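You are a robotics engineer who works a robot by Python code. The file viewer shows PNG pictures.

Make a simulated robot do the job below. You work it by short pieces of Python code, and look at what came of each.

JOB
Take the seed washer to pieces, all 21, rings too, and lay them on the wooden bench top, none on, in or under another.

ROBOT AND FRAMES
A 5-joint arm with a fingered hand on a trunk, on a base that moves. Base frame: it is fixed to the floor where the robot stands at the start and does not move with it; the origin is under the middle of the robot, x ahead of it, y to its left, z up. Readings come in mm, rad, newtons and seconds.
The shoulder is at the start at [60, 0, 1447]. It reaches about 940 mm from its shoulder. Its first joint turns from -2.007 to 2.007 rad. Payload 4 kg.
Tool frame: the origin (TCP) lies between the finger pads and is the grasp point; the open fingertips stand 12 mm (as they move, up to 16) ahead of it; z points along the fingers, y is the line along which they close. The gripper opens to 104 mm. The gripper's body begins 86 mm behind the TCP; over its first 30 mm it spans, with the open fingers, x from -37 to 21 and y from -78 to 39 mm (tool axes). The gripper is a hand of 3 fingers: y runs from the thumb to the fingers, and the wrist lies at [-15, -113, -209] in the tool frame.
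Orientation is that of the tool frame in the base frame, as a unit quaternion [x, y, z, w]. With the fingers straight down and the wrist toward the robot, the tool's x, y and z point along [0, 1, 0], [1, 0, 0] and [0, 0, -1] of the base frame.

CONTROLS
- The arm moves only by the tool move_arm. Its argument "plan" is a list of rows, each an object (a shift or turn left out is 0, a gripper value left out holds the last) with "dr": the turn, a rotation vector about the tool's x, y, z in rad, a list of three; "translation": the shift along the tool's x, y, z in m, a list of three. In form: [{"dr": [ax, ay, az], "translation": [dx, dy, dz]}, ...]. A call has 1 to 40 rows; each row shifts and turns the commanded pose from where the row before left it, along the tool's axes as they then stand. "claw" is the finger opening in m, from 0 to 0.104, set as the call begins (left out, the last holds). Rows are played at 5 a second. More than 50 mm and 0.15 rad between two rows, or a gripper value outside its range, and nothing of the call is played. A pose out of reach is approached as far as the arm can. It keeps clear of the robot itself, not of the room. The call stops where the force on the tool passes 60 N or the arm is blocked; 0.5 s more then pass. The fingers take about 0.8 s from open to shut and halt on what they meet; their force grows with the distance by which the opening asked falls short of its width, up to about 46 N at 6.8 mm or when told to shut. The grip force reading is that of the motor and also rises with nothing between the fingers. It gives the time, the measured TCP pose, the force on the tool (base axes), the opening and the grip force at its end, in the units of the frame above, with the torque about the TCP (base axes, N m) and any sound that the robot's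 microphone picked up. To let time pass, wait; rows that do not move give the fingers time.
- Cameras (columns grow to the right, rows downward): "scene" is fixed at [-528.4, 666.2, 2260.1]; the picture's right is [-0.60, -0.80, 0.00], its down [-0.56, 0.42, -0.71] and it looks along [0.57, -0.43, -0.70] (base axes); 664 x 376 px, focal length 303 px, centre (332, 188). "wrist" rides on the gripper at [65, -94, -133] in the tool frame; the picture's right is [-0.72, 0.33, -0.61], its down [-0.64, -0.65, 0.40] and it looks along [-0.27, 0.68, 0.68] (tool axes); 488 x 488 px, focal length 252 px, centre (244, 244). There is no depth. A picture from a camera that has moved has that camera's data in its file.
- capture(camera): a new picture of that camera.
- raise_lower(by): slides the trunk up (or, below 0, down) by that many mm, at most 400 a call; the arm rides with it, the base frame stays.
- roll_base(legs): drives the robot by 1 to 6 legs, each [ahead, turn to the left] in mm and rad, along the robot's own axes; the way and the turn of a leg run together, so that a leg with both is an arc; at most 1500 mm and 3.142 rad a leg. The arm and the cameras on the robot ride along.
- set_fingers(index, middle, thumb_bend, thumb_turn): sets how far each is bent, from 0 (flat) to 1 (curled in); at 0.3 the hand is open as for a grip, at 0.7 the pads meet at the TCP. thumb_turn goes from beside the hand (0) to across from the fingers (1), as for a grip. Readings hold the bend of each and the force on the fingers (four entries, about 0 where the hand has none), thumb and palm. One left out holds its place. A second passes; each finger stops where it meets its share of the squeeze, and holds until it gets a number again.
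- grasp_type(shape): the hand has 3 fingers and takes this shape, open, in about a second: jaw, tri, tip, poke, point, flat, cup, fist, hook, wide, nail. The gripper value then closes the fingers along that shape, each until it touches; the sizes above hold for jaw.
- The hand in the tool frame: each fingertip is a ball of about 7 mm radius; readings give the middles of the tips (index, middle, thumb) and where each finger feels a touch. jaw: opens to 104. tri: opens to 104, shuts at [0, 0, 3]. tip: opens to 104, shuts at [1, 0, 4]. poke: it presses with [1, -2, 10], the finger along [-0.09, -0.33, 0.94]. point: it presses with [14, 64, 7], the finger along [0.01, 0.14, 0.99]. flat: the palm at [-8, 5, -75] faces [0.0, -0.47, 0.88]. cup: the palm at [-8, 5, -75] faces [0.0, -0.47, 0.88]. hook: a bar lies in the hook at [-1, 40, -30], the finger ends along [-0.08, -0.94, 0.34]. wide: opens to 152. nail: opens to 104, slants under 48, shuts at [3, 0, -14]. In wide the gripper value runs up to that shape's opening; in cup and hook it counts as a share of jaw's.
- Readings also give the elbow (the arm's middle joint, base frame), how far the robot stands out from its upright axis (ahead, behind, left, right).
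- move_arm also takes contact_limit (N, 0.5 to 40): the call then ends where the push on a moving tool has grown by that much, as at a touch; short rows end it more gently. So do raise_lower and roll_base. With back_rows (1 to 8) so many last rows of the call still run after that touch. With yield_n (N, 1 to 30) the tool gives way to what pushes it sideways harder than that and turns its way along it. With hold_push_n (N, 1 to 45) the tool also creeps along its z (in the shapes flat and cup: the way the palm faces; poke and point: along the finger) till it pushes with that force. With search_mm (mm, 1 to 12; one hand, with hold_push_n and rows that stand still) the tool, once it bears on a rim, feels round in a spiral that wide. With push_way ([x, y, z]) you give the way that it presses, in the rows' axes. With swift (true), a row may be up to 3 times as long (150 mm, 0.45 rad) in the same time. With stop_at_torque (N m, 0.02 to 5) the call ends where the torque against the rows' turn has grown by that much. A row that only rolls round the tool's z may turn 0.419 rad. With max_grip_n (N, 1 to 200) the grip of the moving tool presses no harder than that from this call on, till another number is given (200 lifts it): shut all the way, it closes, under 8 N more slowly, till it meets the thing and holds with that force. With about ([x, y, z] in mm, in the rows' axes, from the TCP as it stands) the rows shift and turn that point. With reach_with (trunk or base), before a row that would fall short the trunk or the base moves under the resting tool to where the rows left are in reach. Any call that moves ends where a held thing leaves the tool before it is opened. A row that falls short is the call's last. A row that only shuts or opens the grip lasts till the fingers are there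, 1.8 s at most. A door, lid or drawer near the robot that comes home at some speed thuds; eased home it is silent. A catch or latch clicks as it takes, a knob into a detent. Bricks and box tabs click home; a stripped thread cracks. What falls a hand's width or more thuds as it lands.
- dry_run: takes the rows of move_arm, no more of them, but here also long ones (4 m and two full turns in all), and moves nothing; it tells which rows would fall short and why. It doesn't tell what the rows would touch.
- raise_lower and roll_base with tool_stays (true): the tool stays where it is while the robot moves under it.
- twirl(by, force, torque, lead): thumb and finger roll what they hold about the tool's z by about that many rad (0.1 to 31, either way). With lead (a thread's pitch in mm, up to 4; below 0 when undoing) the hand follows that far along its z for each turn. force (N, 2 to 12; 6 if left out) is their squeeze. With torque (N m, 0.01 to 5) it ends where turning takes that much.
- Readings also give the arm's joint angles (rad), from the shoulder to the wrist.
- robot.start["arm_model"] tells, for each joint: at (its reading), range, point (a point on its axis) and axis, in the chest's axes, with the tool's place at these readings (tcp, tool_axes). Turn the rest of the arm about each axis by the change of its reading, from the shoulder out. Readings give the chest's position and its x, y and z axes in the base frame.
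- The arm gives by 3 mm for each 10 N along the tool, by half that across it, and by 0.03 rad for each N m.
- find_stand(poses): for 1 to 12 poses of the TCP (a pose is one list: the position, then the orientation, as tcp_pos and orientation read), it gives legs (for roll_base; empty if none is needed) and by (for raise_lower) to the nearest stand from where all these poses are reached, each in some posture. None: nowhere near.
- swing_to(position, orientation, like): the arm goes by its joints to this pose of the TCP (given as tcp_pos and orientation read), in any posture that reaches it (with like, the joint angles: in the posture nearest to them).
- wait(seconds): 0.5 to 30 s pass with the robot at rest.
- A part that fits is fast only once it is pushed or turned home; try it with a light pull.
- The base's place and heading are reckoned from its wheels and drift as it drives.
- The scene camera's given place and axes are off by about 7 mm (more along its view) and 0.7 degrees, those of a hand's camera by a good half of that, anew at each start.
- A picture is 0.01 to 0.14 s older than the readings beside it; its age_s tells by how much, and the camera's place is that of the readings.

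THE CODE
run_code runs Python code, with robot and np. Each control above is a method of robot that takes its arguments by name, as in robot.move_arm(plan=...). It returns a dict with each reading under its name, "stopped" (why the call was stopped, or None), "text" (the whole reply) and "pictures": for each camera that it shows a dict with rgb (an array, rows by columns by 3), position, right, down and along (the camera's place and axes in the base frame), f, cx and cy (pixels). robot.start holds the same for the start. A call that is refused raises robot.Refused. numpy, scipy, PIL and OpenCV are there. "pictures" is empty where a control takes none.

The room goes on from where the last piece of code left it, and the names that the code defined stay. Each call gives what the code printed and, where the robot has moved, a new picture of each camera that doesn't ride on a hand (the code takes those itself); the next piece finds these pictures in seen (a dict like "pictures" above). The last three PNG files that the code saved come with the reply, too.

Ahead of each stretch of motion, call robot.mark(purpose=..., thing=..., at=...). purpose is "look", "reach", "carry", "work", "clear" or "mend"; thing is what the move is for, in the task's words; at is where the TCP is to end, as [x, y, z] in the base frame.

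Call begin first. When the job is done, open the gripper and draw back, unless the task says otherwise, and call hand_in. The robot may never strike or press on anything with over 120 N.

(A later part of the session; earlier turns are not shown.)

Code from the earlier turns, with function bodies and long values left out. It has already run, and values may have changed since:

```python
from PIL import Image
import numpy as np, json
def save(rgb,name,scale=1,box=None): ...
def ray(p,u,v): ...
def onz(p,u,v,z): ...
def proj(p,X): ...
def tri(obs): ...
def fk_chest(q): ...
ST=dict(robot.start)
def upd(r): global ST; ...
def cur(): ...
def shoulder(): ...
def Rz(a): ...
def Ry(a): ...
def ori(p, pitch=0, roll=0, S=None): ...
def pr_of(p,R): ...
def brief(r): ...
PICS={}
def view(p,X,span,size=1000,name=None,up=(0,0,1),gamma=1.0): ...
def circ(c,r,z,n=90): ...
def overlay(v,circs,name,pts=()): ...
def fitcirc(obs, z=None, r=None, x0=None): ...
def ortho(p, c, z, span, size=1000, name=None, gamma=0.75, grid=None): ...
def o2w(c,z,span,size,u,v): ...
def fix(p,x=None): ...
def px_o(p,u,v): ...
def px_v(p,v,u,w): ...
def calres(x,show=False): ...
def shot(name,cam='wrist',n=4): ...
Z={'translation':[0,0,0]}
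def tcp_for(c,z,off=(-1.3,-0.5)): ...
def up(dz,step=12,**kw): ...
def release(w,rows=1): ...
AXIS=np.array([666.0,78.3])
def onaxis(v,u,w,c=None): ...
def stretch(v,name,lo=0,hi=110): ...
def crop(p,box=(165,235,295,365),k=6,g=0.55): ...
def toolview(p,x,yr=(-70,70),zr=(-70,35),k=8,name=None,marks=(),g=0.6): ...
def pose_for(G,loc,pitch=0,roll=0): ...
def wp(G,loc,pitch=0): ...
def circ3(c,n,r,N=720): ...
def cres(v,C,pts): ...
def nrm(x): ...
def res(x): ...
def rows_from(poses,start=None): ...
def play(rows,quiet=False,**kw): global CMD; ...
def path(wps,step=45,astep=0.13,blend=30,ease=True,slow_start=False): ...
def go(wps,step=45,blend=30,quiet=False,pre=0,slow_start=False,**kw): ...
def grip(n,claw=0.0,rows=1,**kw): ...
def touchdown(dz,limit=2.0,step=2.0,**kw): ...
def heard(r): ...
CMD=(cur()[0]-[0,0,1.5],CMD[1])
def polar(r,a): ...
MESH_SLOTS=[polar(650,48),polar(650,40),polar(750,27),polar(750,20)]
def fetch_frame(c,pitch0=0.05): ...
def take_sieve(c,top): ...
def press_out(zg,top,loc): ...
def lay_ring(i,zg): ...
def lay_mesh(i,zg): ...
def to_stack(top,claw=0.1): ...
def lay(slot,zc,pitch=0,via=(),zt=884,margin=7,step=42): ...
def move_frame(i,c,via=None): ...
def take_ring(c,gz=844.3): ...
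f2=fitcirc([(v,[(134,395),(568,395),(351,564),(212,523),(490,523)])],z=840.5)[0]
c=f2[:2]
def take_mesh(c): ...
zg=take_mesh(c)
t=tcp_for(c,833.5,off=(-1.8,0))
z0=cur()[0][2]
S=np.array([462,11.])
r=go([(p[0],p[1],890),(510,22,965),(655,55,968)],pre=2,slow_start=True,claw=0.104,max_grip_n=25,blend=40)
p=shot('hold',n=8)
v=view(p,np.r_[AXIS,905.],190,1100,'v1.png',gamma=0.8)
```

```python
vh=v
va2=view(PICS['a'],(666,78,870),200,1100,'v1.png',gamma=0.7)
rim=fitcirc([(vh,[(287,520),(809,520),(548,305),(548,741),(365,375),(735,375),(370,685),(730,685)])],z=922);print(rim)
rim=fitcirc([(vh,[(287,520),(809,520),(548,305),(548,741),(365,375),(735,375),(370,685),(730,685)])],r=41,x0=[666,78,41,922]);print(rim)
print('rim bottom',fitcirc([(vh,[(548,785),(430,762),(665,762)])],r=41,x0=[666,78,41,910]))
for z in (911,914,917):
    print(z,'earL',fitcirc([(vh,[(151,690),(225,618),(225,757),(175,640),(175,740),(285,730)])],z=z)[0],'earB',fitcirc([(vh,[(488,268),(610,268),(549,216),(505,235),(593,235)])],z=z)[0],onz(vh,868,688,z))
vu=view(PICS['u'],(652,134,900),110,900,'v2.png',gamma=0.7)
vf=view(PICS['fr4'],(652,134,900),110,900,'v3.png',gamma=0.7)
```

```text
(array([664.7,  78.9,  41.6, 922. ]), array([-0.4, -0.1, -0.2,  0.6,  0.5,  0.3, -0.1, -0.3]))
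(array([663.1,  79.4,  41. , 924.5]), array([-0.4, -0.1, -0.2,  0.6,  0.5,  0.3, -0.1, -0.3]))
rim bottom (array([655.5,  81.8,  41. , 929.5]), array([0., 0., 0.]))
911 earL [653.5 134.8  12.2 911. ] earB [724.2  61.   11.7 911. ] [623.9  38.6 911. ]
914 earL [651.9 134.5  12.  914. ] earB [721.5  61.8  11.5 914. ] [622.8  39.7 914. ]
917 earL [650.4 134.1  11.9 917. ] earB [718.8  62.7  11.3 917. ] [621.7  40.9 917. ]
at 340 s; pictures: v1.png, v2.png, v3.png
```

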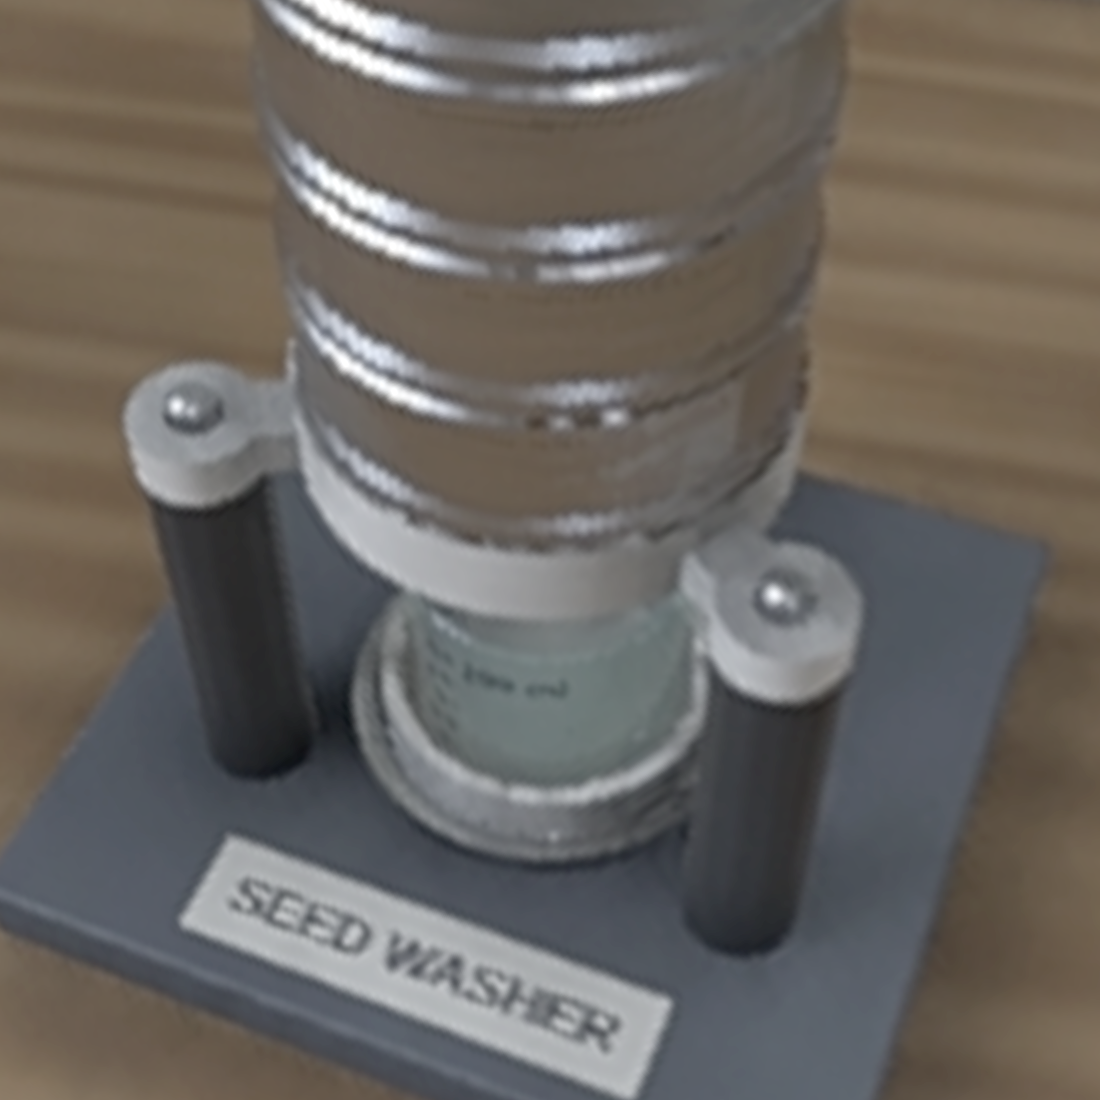

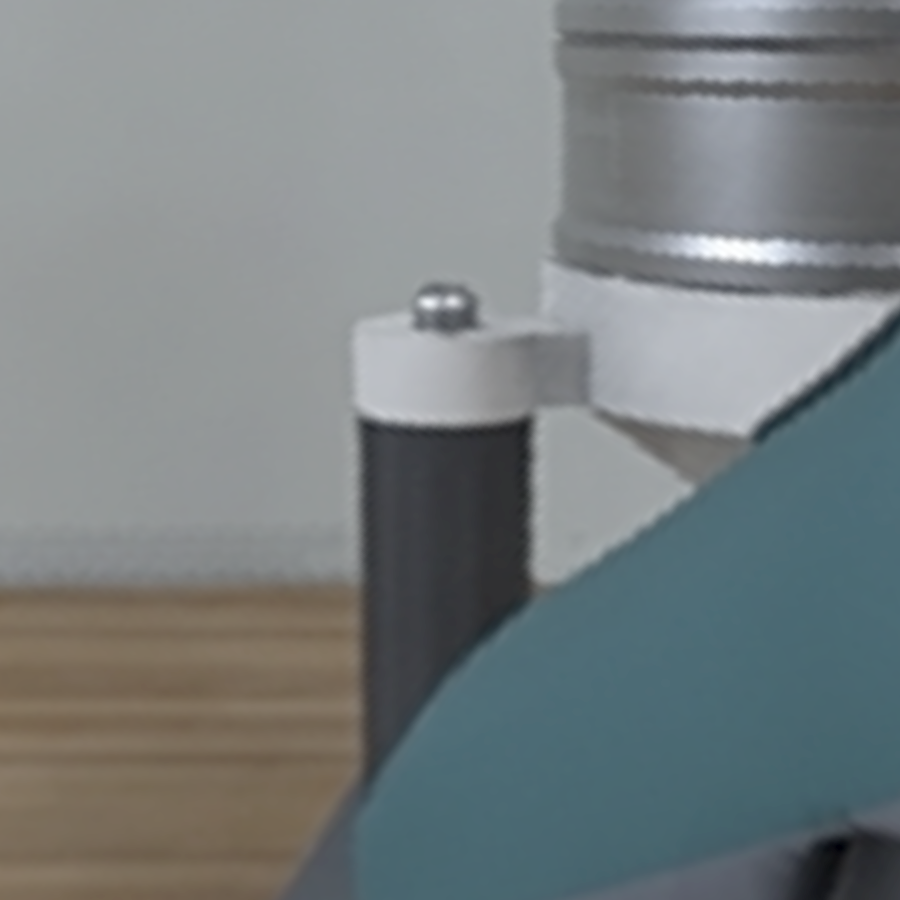

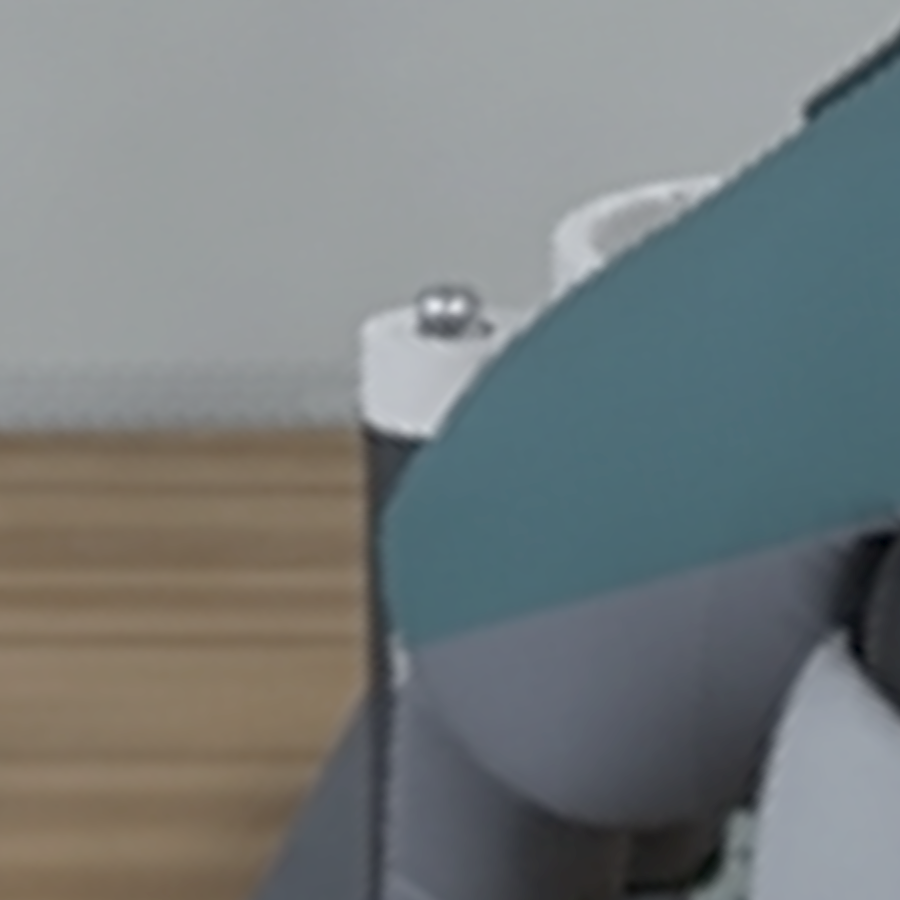

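```python
HC=np.array([665.3,78.7])
t=tcp_for(HC,919.5,off=(-7.5,0))
robot.mark(purpose='reach',thing='sieve holder',at=t.tolist())
r=go([(t[0],t[1],950),(t[0],t[1],936)],step=22,claw=0.1,quiet=True)
r=go([t],step=8,contact_limit=4)
r=grip(22,rows=1)
p=shot('z'); v=view(p,np.r_[AXIS,905.],170,900,'v1.png',gamma=0.8)
```

```text
{'time_s': 342.1, 'stopped': None, 'tcp_pos': [663.8, 86.1, 918.5], 'contact_force': [-0.2, -0.9, -0.2], 'ft_torque': [-0.01, -0.01, 0.0], 'gripper_width': 99.0, 'grip_force': 0.0, 'finger forces': [0.1, 0.0, 0.0, 0.0, 0.0, 0.1]}
   err [-0.7 -0.1 -1. ] tips [[6.2, 55.4, 3.8], [-10.7, 57.4, 3.7], [0.5, -58.5, 1.8]] touch None 
{'time_s': 343.6, 'stopped': None, 'tcp_pos': [663.8, 86.2, 918.6], 'contact_force': [0.6, 0.4, 0.4], 'ft_torque': [0.01, 0.0, -0.01], 'gripper_width': 77.7, 'grip_force': 21.8, 'finger forces': [12.6, 7.2, 0.1, 0.1, 19.4, 0.0]}
   tips [[5.8, 43.9, 4.1], [-10.9, 47.1, 3.7], [0.6, -45.2, 3.8]] touch [[5.5, 39.5, 3.7], [-9.8, 42.2, 3.7], [-0.3, -39.7, 3.8]]
at 344 s; pictures: scene, v1.png
```

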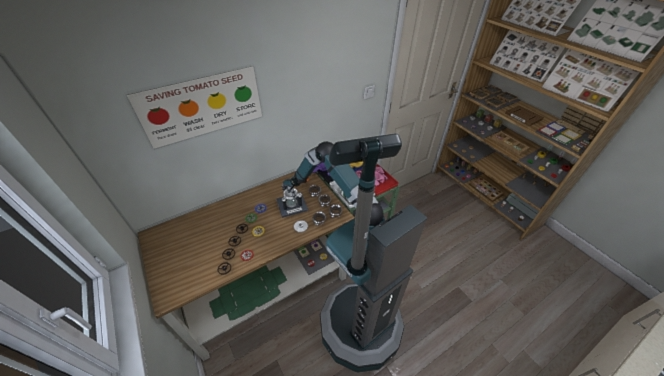

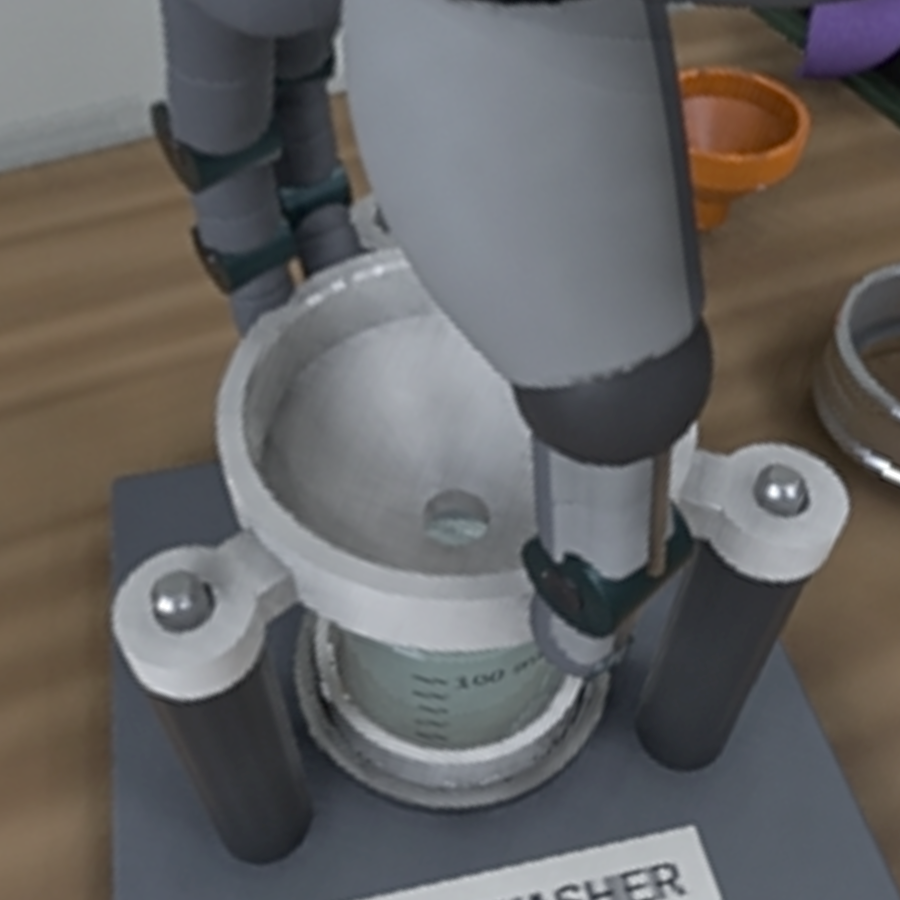

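```python
robot.mark(purpose='carry',thing='sieve holder',at=[490,325,840])
p,R=CMD
r=play(rows_from([(p+[0,0,z],R) for z in (1,3,6,10,14,18,22)]),contact_limit=12); print(heard(r))
p=shot('z'); v=view(p,np.r_[AXIS,905.],190,900,'v1.png',gamma=0.8)
```

```text
{'time_s': 345.6, 'stopped': None, 'tcp_pos': [664.7, 86.2, 940.5], 'contact_force': [-0.4, 0.6, -0.8], 'ft_torque': [-0.01, 0.02, 0.0], 'gripper_width': 78.8, 'grip_force': 22.0, 'finger forces': [12.5, 8.6, 0.0, 0.0, 20.6, 0.0]}
   err [ 0.4  0.1 -0.6] tips [[5.8, 43.9, 4.1], [-10.9, 47.1, 3.7], [-0.6, -45.3, 2.5]] touch [[5.3, 39.6, 4.0], [-9.9, 42.6, 4.1], [-2.0, -39.9, 3.6]] 
[]
at 346 s; pictures: scene, v1.png
```

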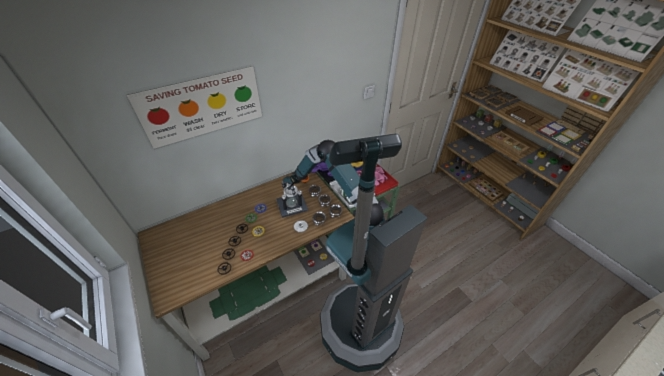

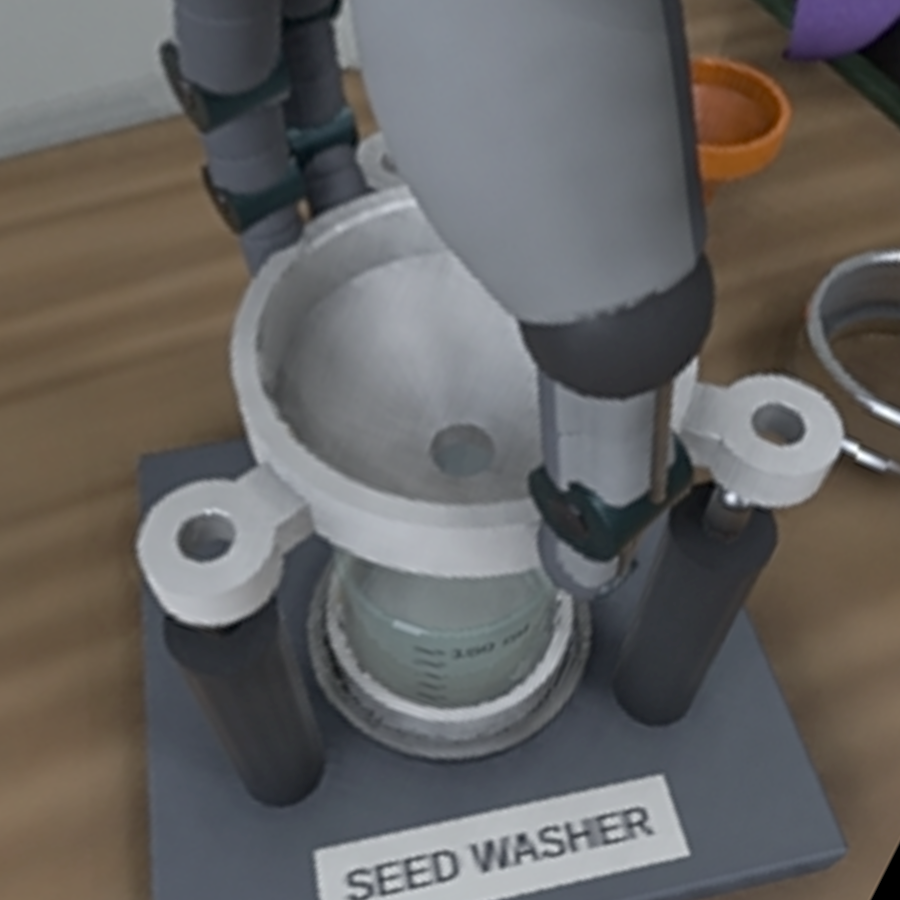

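```python
print('hole',onaxis(vh,548,613,HC))
HS=np.array([480,325.])
p=CMD[0]
r=go([(p[0],p[1],1000),(530,290,995),(*HS,940),(*HS,868)],blend=30,step=38); print(heard(r))
p=shot('z'); v=view(p,np.r_[HS,850.],220,800,'v1.png',gamma=0.8)
s=shot('s','scene',n=4); save(s['rgb'],'s.png',9,(235,175,335,265))
```

```text
hole [665.4  78.9 883.4]
{'time_s': 348.8, 'stopped': None, 'tcp_pos': [478.1, 324.5, 868.0], 'contact_force': [-0.4, -0.3, 0.3], 'ft_torque': [0.02, 0.0, -0.02], 'gripper_width': 77.4, 'grip_force': 21.7, 'finger forces': [13.2, 7.7, 0.0, 0.0, 20.0, 0.1]}
   err [-1.9 -0.5  0. ] tips [[6.0, 42.1, 4.3], [-11.3, 46.0, 3.7], [0.6, -45.4, 4.0]] touch [[4.8, 38.7, 4.5], [-9.9, 41.7, 3.9], [0.1, -40.1, 3.6]] 
[]
at 349 s; pictures: scene, v1.png, s.png
```

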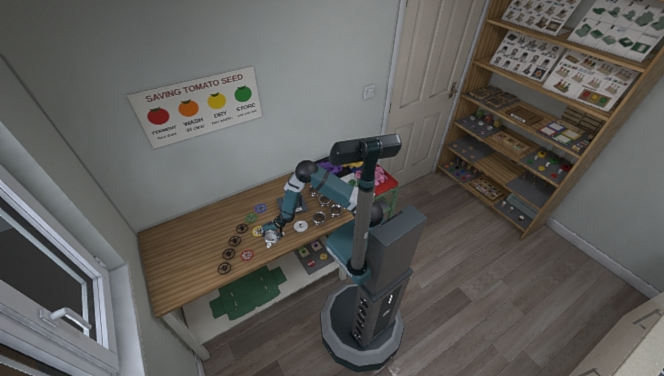

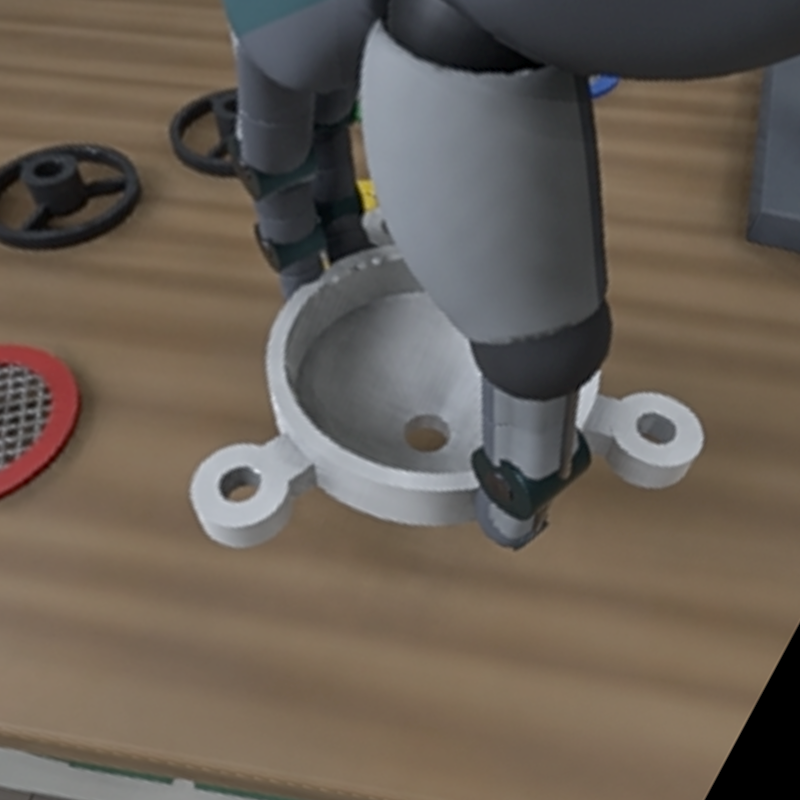

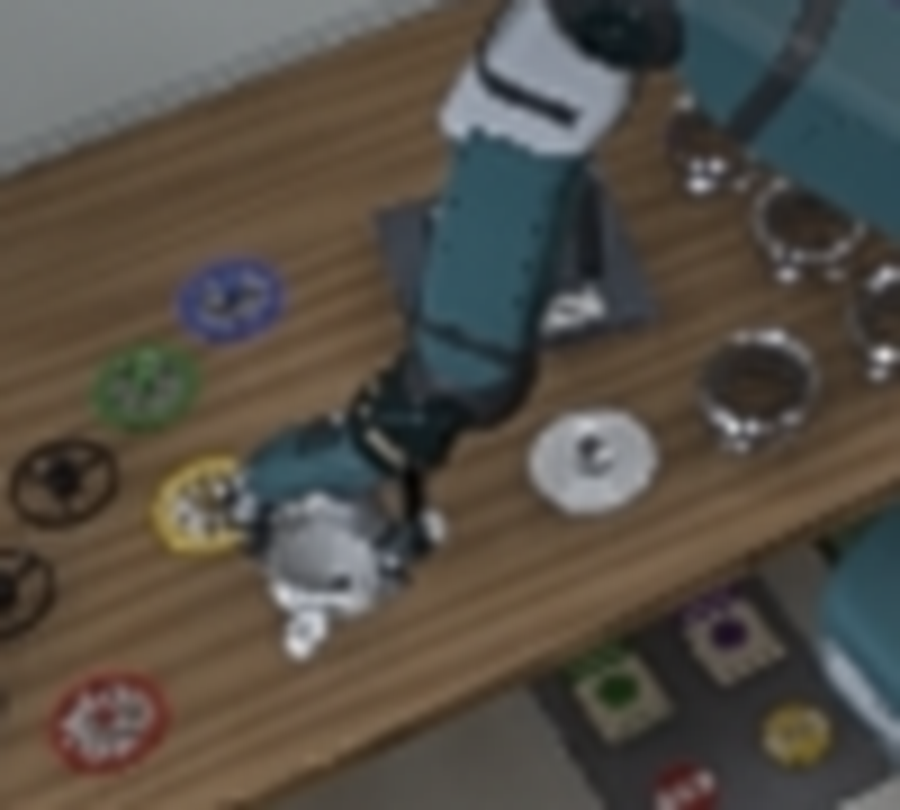

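```python
r=go([np.r_[CMD[0][:2],850]],step=12,contact_limit=2,quiet=True)
if not r['stopped']: r=touchdown(22,limit=1.8)
assert r['stopped']
robot.mark(purpose='clear',thing='sieve holder',at=[480,325,890])
r=play([Z,Z],claw=0.094)
p=shot('z'); v=view(p,np.r_[HS,825.],200,800,'v1.png',gamma=0.8)
```

```text
{'time_s': 351.7, 'stopped': "stopped in row 6: the force on the tool changed by as much as was asked; the commanded pose now lies on the row's line, as far along as the tool got", 'tcp_pos': [478.9, 324.8, 840.4], 'contact_force': [0.2, -0.4, 1.8], 'ft_torque': [0.01, 0.02, -0.02], 'gripper_width': 74.9, 'grip_force': 22.1, 'finger forces': [13.0, 7.7, 0.0, 0.1, 20.2, 0.0]}
   err [-0.2  0.1 13. ] tips [[6.0, 42.1, 4.3], [-11.3, 46.0, 3.7], [-0.6, -44.8, 3.6]] touch [[5.1, 38.7, 4.2], [-9.9, 42.2, 3.5], [-1.3, -41.0, 3.0]] 
{'time_s': 353.0, 'stopped': None, 'tcp_pos': [478.9, 324.9, 840.2], 'contact_force': [0.8, -0.1, 0.1], 'ft_torque': [0.03, 0.0, 0.0], 'gripper_width': 93.9, 'grip_force': 0.0, 'finger forces': [0.1, 0.0, 0.0, 0.1, 0.1, 0.0]}
   err [ 0.   0.1 -0.2] tips [[6.0, 54.1, 3.7], [-12.1, 54.0, 4.2], [0.8, -54.3, 3.4]] touch None
at 353 s; pictures: scene, v1.png
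```

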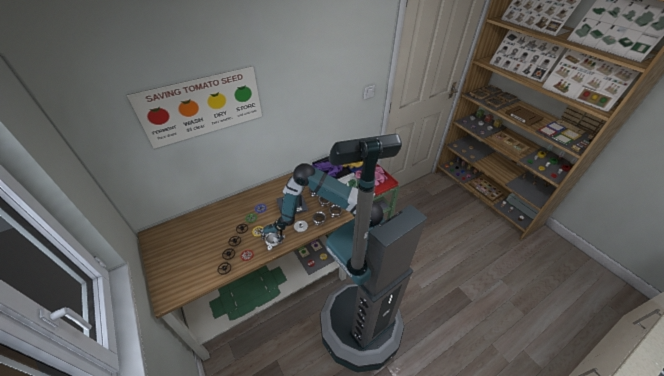

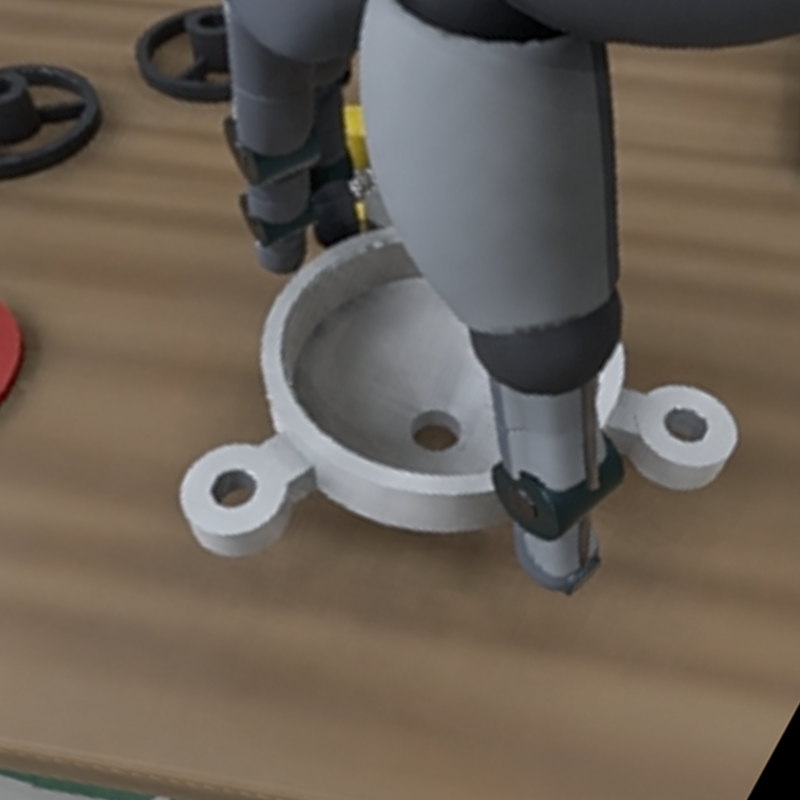

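```python
LEGS={'L':np.array([651.9,134.5]),'B':np.array([721.5,61.8]),'R':np.array([622.8,39.7])}
p=CMD[0]
robot.mark(purpose='reach',thing='left leg',at=[652,136,897])
t=tcp_for(LEGS['L'],950,off=(-2.3,0))
r=go([(p[0],p[1],900),(560,240,958),t],slow_start=True,blend=30)
p=shot('legs',n=8); save(p['rgb'],'w.png',2); v=view(p,np.r_[LEGS['L'],885.],150,1000,'v1.png',gamma=0.6)
s=shot('s','scene',n=6); save(s['rgb'],'s.png',9,(235,165,335,255))
```

```text
{'time_s': 355.5, 'stopped': None, 'tcp_pos': [650.3, 136.5, 949.3], 'contact_force': [0.6, 0.2, -0.6], 'ft_torque': [0.03, 0.01, 0.02], 'gripper_width': 93.7, 'grip_force': 0.1, 'finger forces': [0.0, 0.0, 0.0, 0.0, 0.0, 0.0]}
   err [-1.1 -0.3 -0.7] tips [[6.0, 54.1, 3.7], [-10.4, 54.2, 4.2], [0.8, -54.3, 3.4]] touch None
at 356 s; pictures: scene, w.png, v1.png, s.png
```

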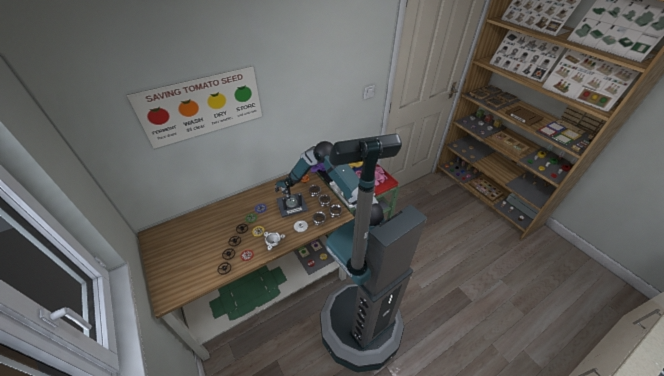

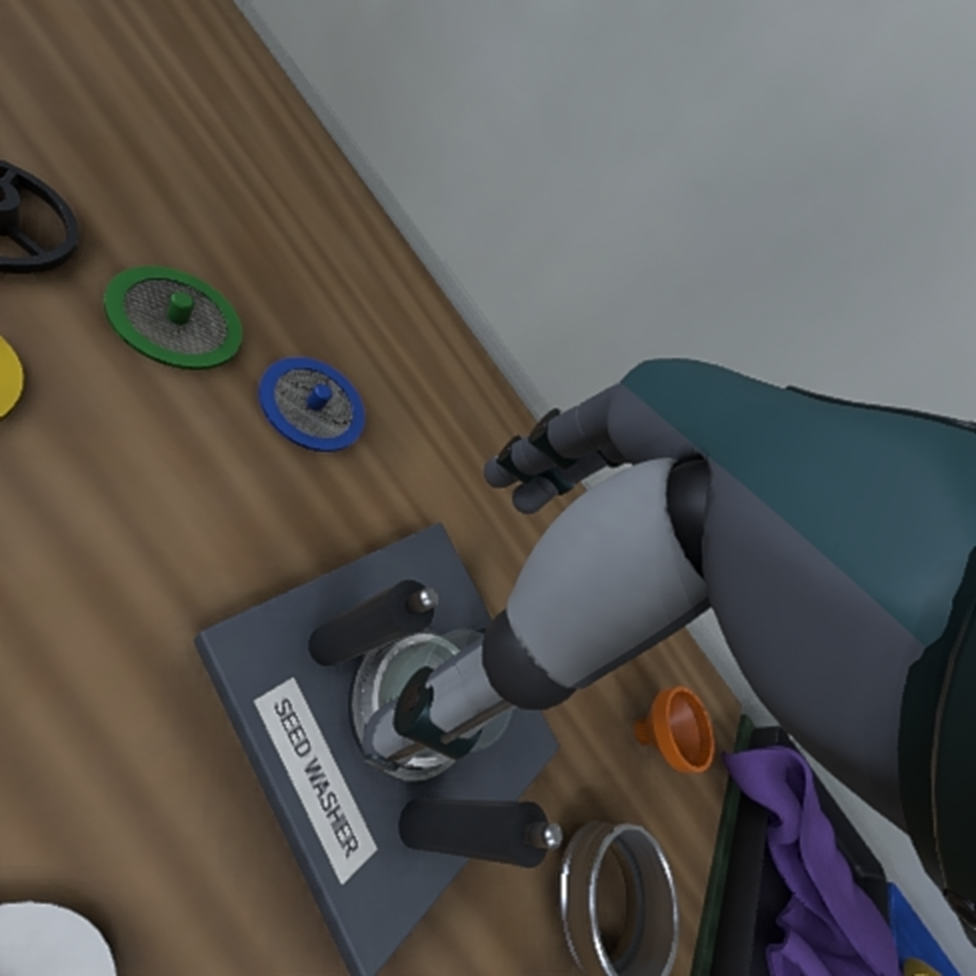

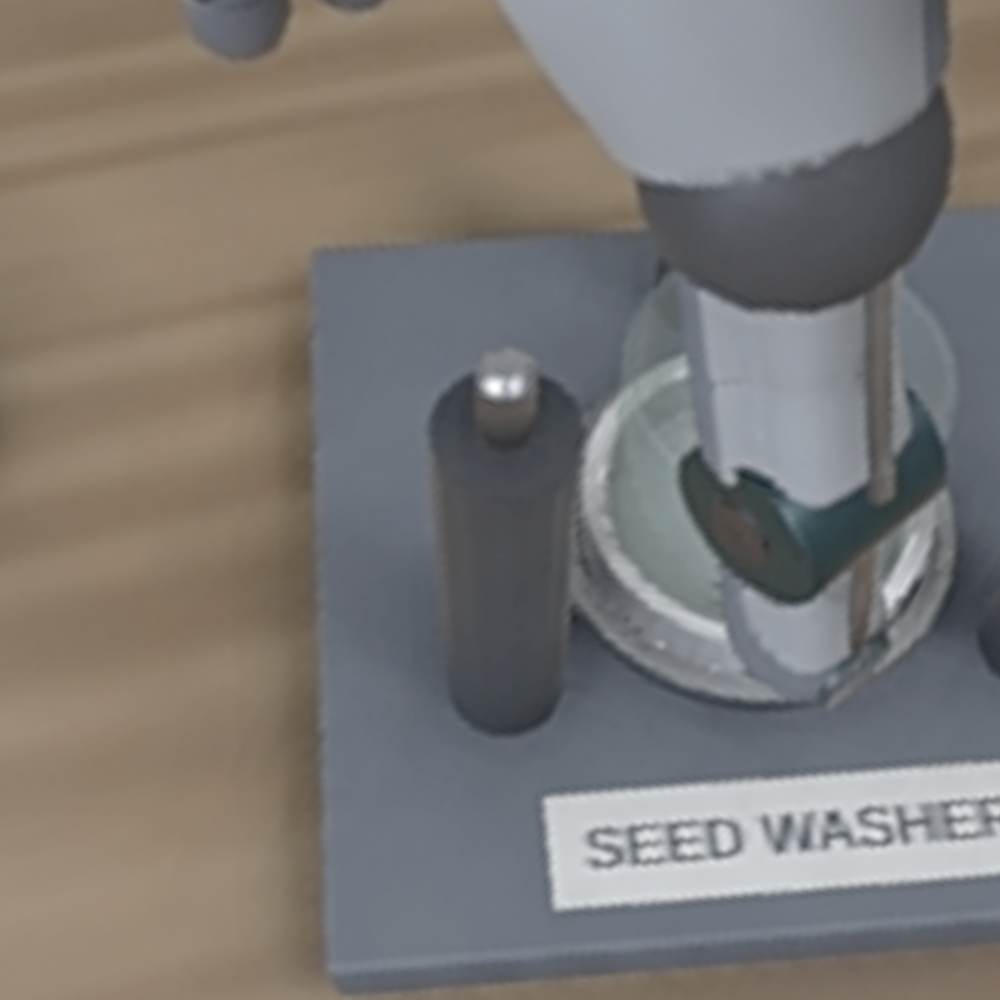

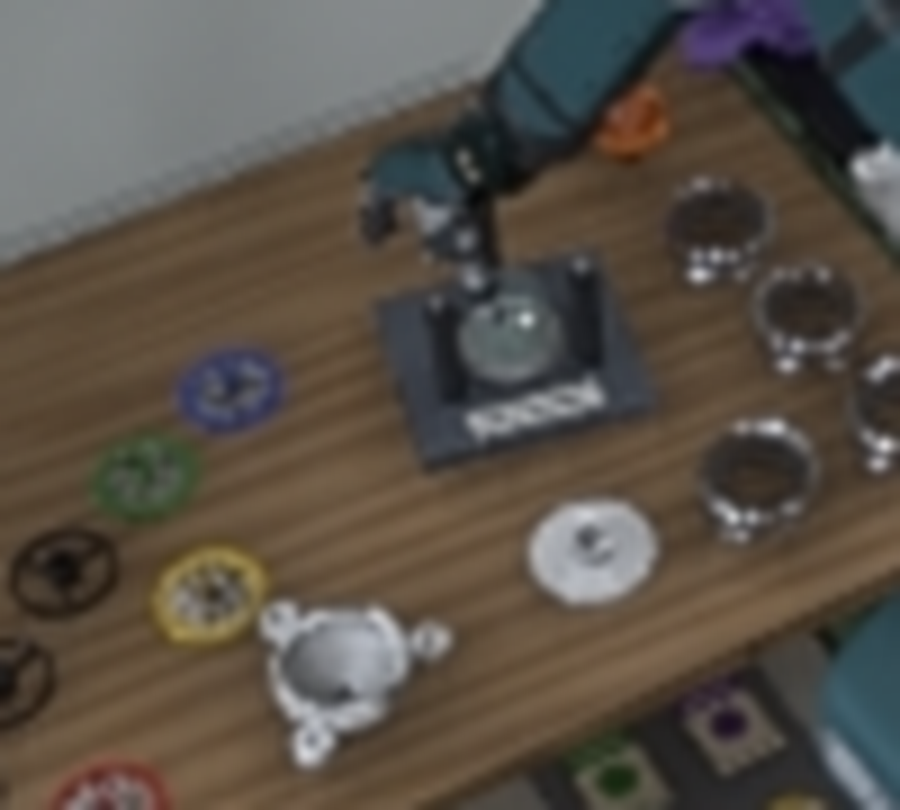

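```python
f1=fitcirc([(v,[(429,428),(585,428),(507,494),(450,383),(565,383)])],z=904.5)[0]; print(f1, onaxis(v,505,690,f1[:2]))
c=(f1[:2]+LEGS['L'])/2
t=tcp_for(c,897,off=(-2.3,-0.5))
r=go([(t[0],t[1],925),t],step=12,claw=0.044,max_grip_n=25)
r=grip(18,rows=1)
robot.mark(purpose='work',thing='left leg, pulled out of the base',at=[t[0],t[1],925])
p,R=CMD
r=play(rows_from([(p+[0,0,z],R) for z in (1,2.5,4,6,9,13,17,21,25)]),contact_limit=12); print(heard(r))
p=shot('z'); v=view(p,np.r_[LEGS['L'],865.],170,1000,'v1.png',gamma=0.6)
```

```text
[651.7 133.5  10.9 904.5] [651.7 133.6 815.5]
{'time_s': 357.2, 'stopped': None, 'tcp_pos': [652.8, 136.1, 898.8], 'contact_force': [-1.0, -0.5, 0.7], 'ft_torque': [0.0, -0.01, -0.01], 'gripper_width': 43.8, 'grip_force': 0.1, 'finger forces': [0.0, 0.1, 0.0, 0.0, 0.1, 0.0]}
   err [ 1.  -0.3  1.8] tips [[5.4, 29.3, 4.5], [-11.2, 28.6, 4.6], [0.1, -29.1, 3.6]] touch None 
{'time_s': 359.4, 'stopped': None, 'tcp_pos': [652.9, 136.2, 898.9], 'contact_force': [0.8, 0.9, -0.1], 'ft_torque': [0.02, 0.0, -0.07], 'gripper_width': 14.3, 'grip_force': 12.5, 'finger forces': [8.6, 2.8, 0.0, 0.0, 11.1, 0.0]}
   tips [[6.2, 13.8, 3.9], [-11.2, 11.8, 4.0], [0.2, -16.5, 3.0]] touch [[4.4, 10.3, 4.0], [-7.8, 7.8, 4.1], [-1.4, -11.3, 2.6]]
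{'time_s': 361.3, 'stopped': "stopped in row 7: the force on the tool changed by as much as was asked; the commanded pose now lies on the row's line, as far along as the tool got", 'tcp_pos': [651.9, 136.5, 902.9], 'contact_force': [-1.3, 2.8, -6.9], 'ft_torque': [0.02, -0.05, -0.09], 'gripper_width': 11.4, 'grip_force': 18.1, 'finger forces': [11.4, 3.8, 0.0, 0.0, 15.6, 0.1]}
   err [ -0.3   0.2 -19.7] tips [[7.2, 12.6, 3.5], [-11.4, 9.8, 2.4], [0.6, -16.3, 3.1]] touch [[6.5, 9.2, 4.0], [-6.9, 7.3, 3.3], [0.0, -11.8, 3.2]] 
[]
at 361 s; pictures: scene, v1.png
```

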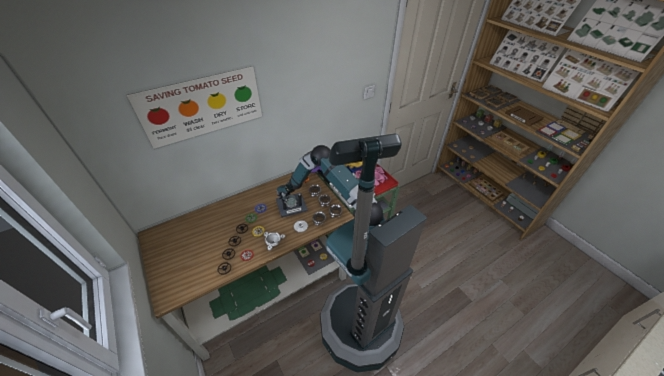

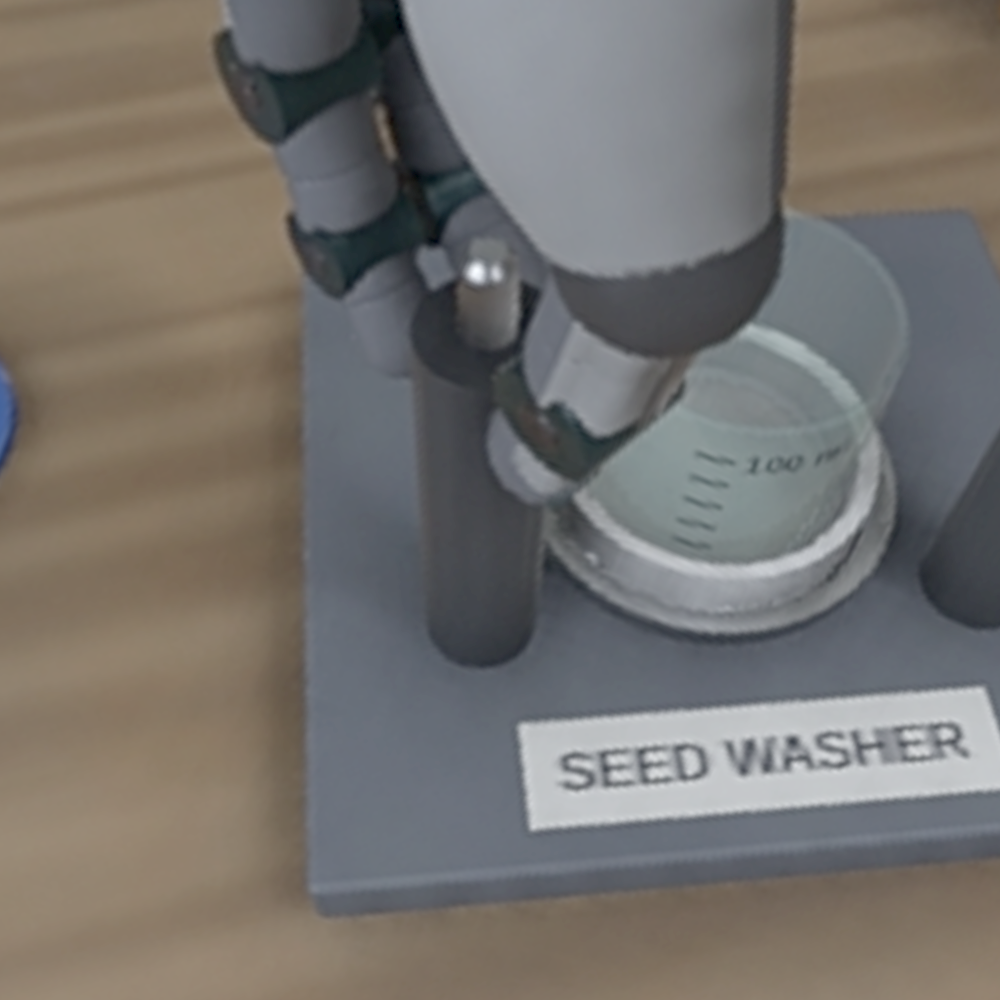

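```python
print(ST['text'])
PICS['pull1']=PICS['z']
A=ortho(PICS['legs'],(660,85),817,260,780);B=ortho(PICS['z'],(660,85),817,260,780)
Image.fromarray(np.hstack([A,B])).save('v1.png')
Image.fromarray(np.stack([A.mean(2),B.mean(2),B.mean(2)],-1).astype(np.uint8)).save('v2.png')
f1=fitcirc([(v,[(412,335),(484,385),(484,281),(430,296),(432,372)])],r=11,x0=[652,134,11,905]); print(f1)
print(onaxis(v,484,333,c),onaxis(v,481,622,c))
```

```text
time_s: 361.3
tcp_pos: [651.9, 136.5, 902.9]
orientation: [0.633, 0.774, 0.001, 0.001]
contact_force: [-1.3, 2.8, -6.9]
ft_torque: [0.02, -0.05, -0.09]
gripper_width: 11.4
grip_force: 18.1
shape: jaw
bend: [0.65, 0.68, 0.64, 1.0]
finger forces: [11.4, 3.8, 0.0, 0.0, 15.6, 0.1]
fingertips: [[7.2, 12.6, 3.5], [-11.4, 9.8, 2.4], [0.6, -16.3, 3.1]]
touch: [[6.5, 9.2, 4.0], [-6.9, 7.3, 3.3], [0.0, -11.8, 3.2]]
joint angles: [-0.201, 0.929, 0.0, 1.726, 0.0, -0.161, 0.002]
elbow: [346.9, 58.1, 1407.3]
joints allow a turn about the tool's z of: [0.0, 0.0]
trunk travel left (down, up): [-748.0, 242.0]
robot x, y, heading: [-3.3, -3.2, 0.001]
stands out: [707.0, 286.0, 326.0, 326.0]
chest position: [-1.6, 0.3, 1235.1]
chest axes: [[1.0, 0.0007, -0.0005], [-0.0007, 1.0, -0.0004], [0.0005, 0.0004, 1.0]]
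stopped in row 7: the force on the tool changed by as much as was asked; the commanded pose now lies on the row's line, as far along as the tool got
(array([665.6, 132.2,  11. , 892.4]), array([ 0.2,  0. ,  0.1, -0.2, -0.1]))
[652.8 136.6 907.1] [653.3 138.  821.8]
at 361 s; pictures: v1.png, v2.png
```

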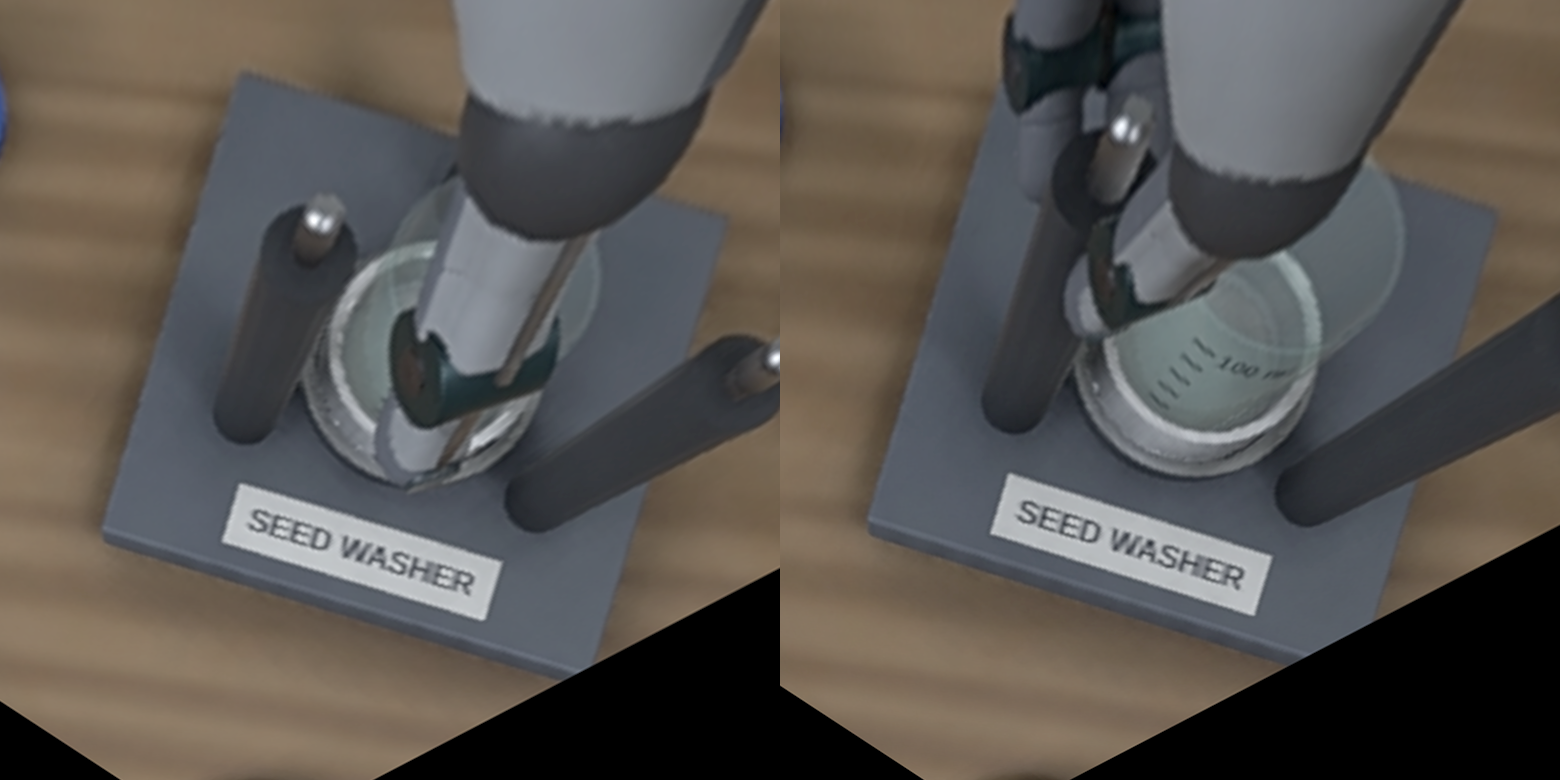

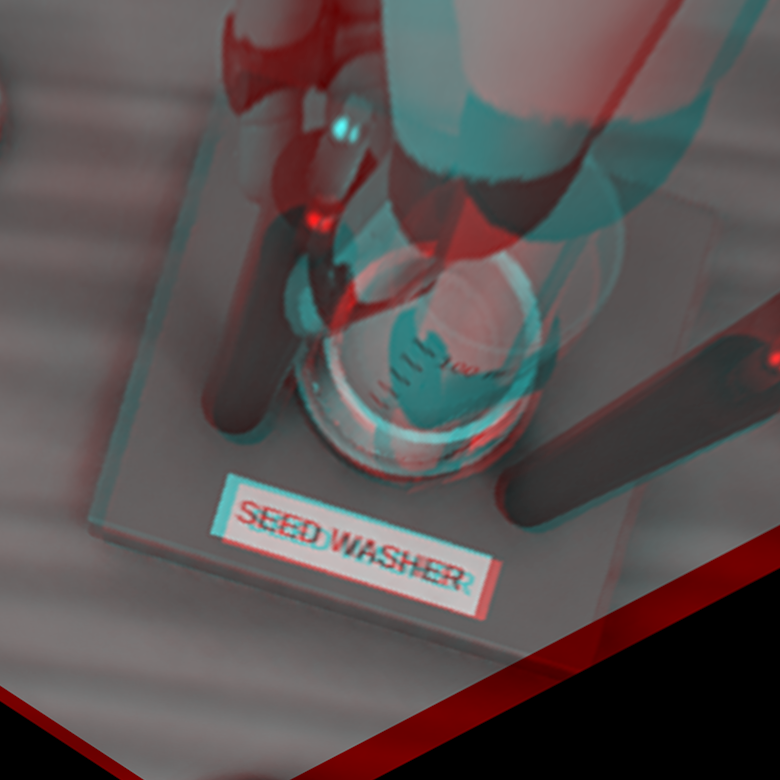

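```python
robot.mark(purpose='work',thing='left leg, base set back down',at=[652,136,898])
p,R=CMD
r=play(rows_from([(p+[0,0,-z],R) for z in (1.2,2.6,4,5)]))
r=upd(robot.wait(seconds=0.5)); print(r.get('mean force'))
p=shot('z'); v=view(p,np.r_[LEGS['L'],865.],170,1000,'v1.png',gamma=0.6)
B=ortho(p,(660,85),817,260,780)
Image.fromarray(np.stack([A.mean(2),B.mean(2),B.mean(2)],-1).astype(np.uint8)).save('v2.png')
```

```text
{'time_s': 362.5, 'stopped': None, 'tcp_pos': [652.5, 138.7, 901.1], 'contact_force': [-3.8, 5.4, -2.0], 'ft_torque': [0.0, 0.0, -0.05], 'gripper_width': 11.5, 'grip_force': 18.1, 'finger forces': [12.6, 3.6, 0.0, 0.0, 17.7, 0.2]}
   err [0.6 2.2 3.2] tips [[7.2, 12.6, 3.5], [-11.4, 9.8, 2.4], [2.1, -16.7, 2.7]] touch [[6.0, 8.9, 3.5], [-6.6, 7.1, 3.6], [-0.9, -10.9, 2.8]] 
[-3.15, 5.85, -2.89]
at 363 s; pictures: scene, v1.png, v2.png
```

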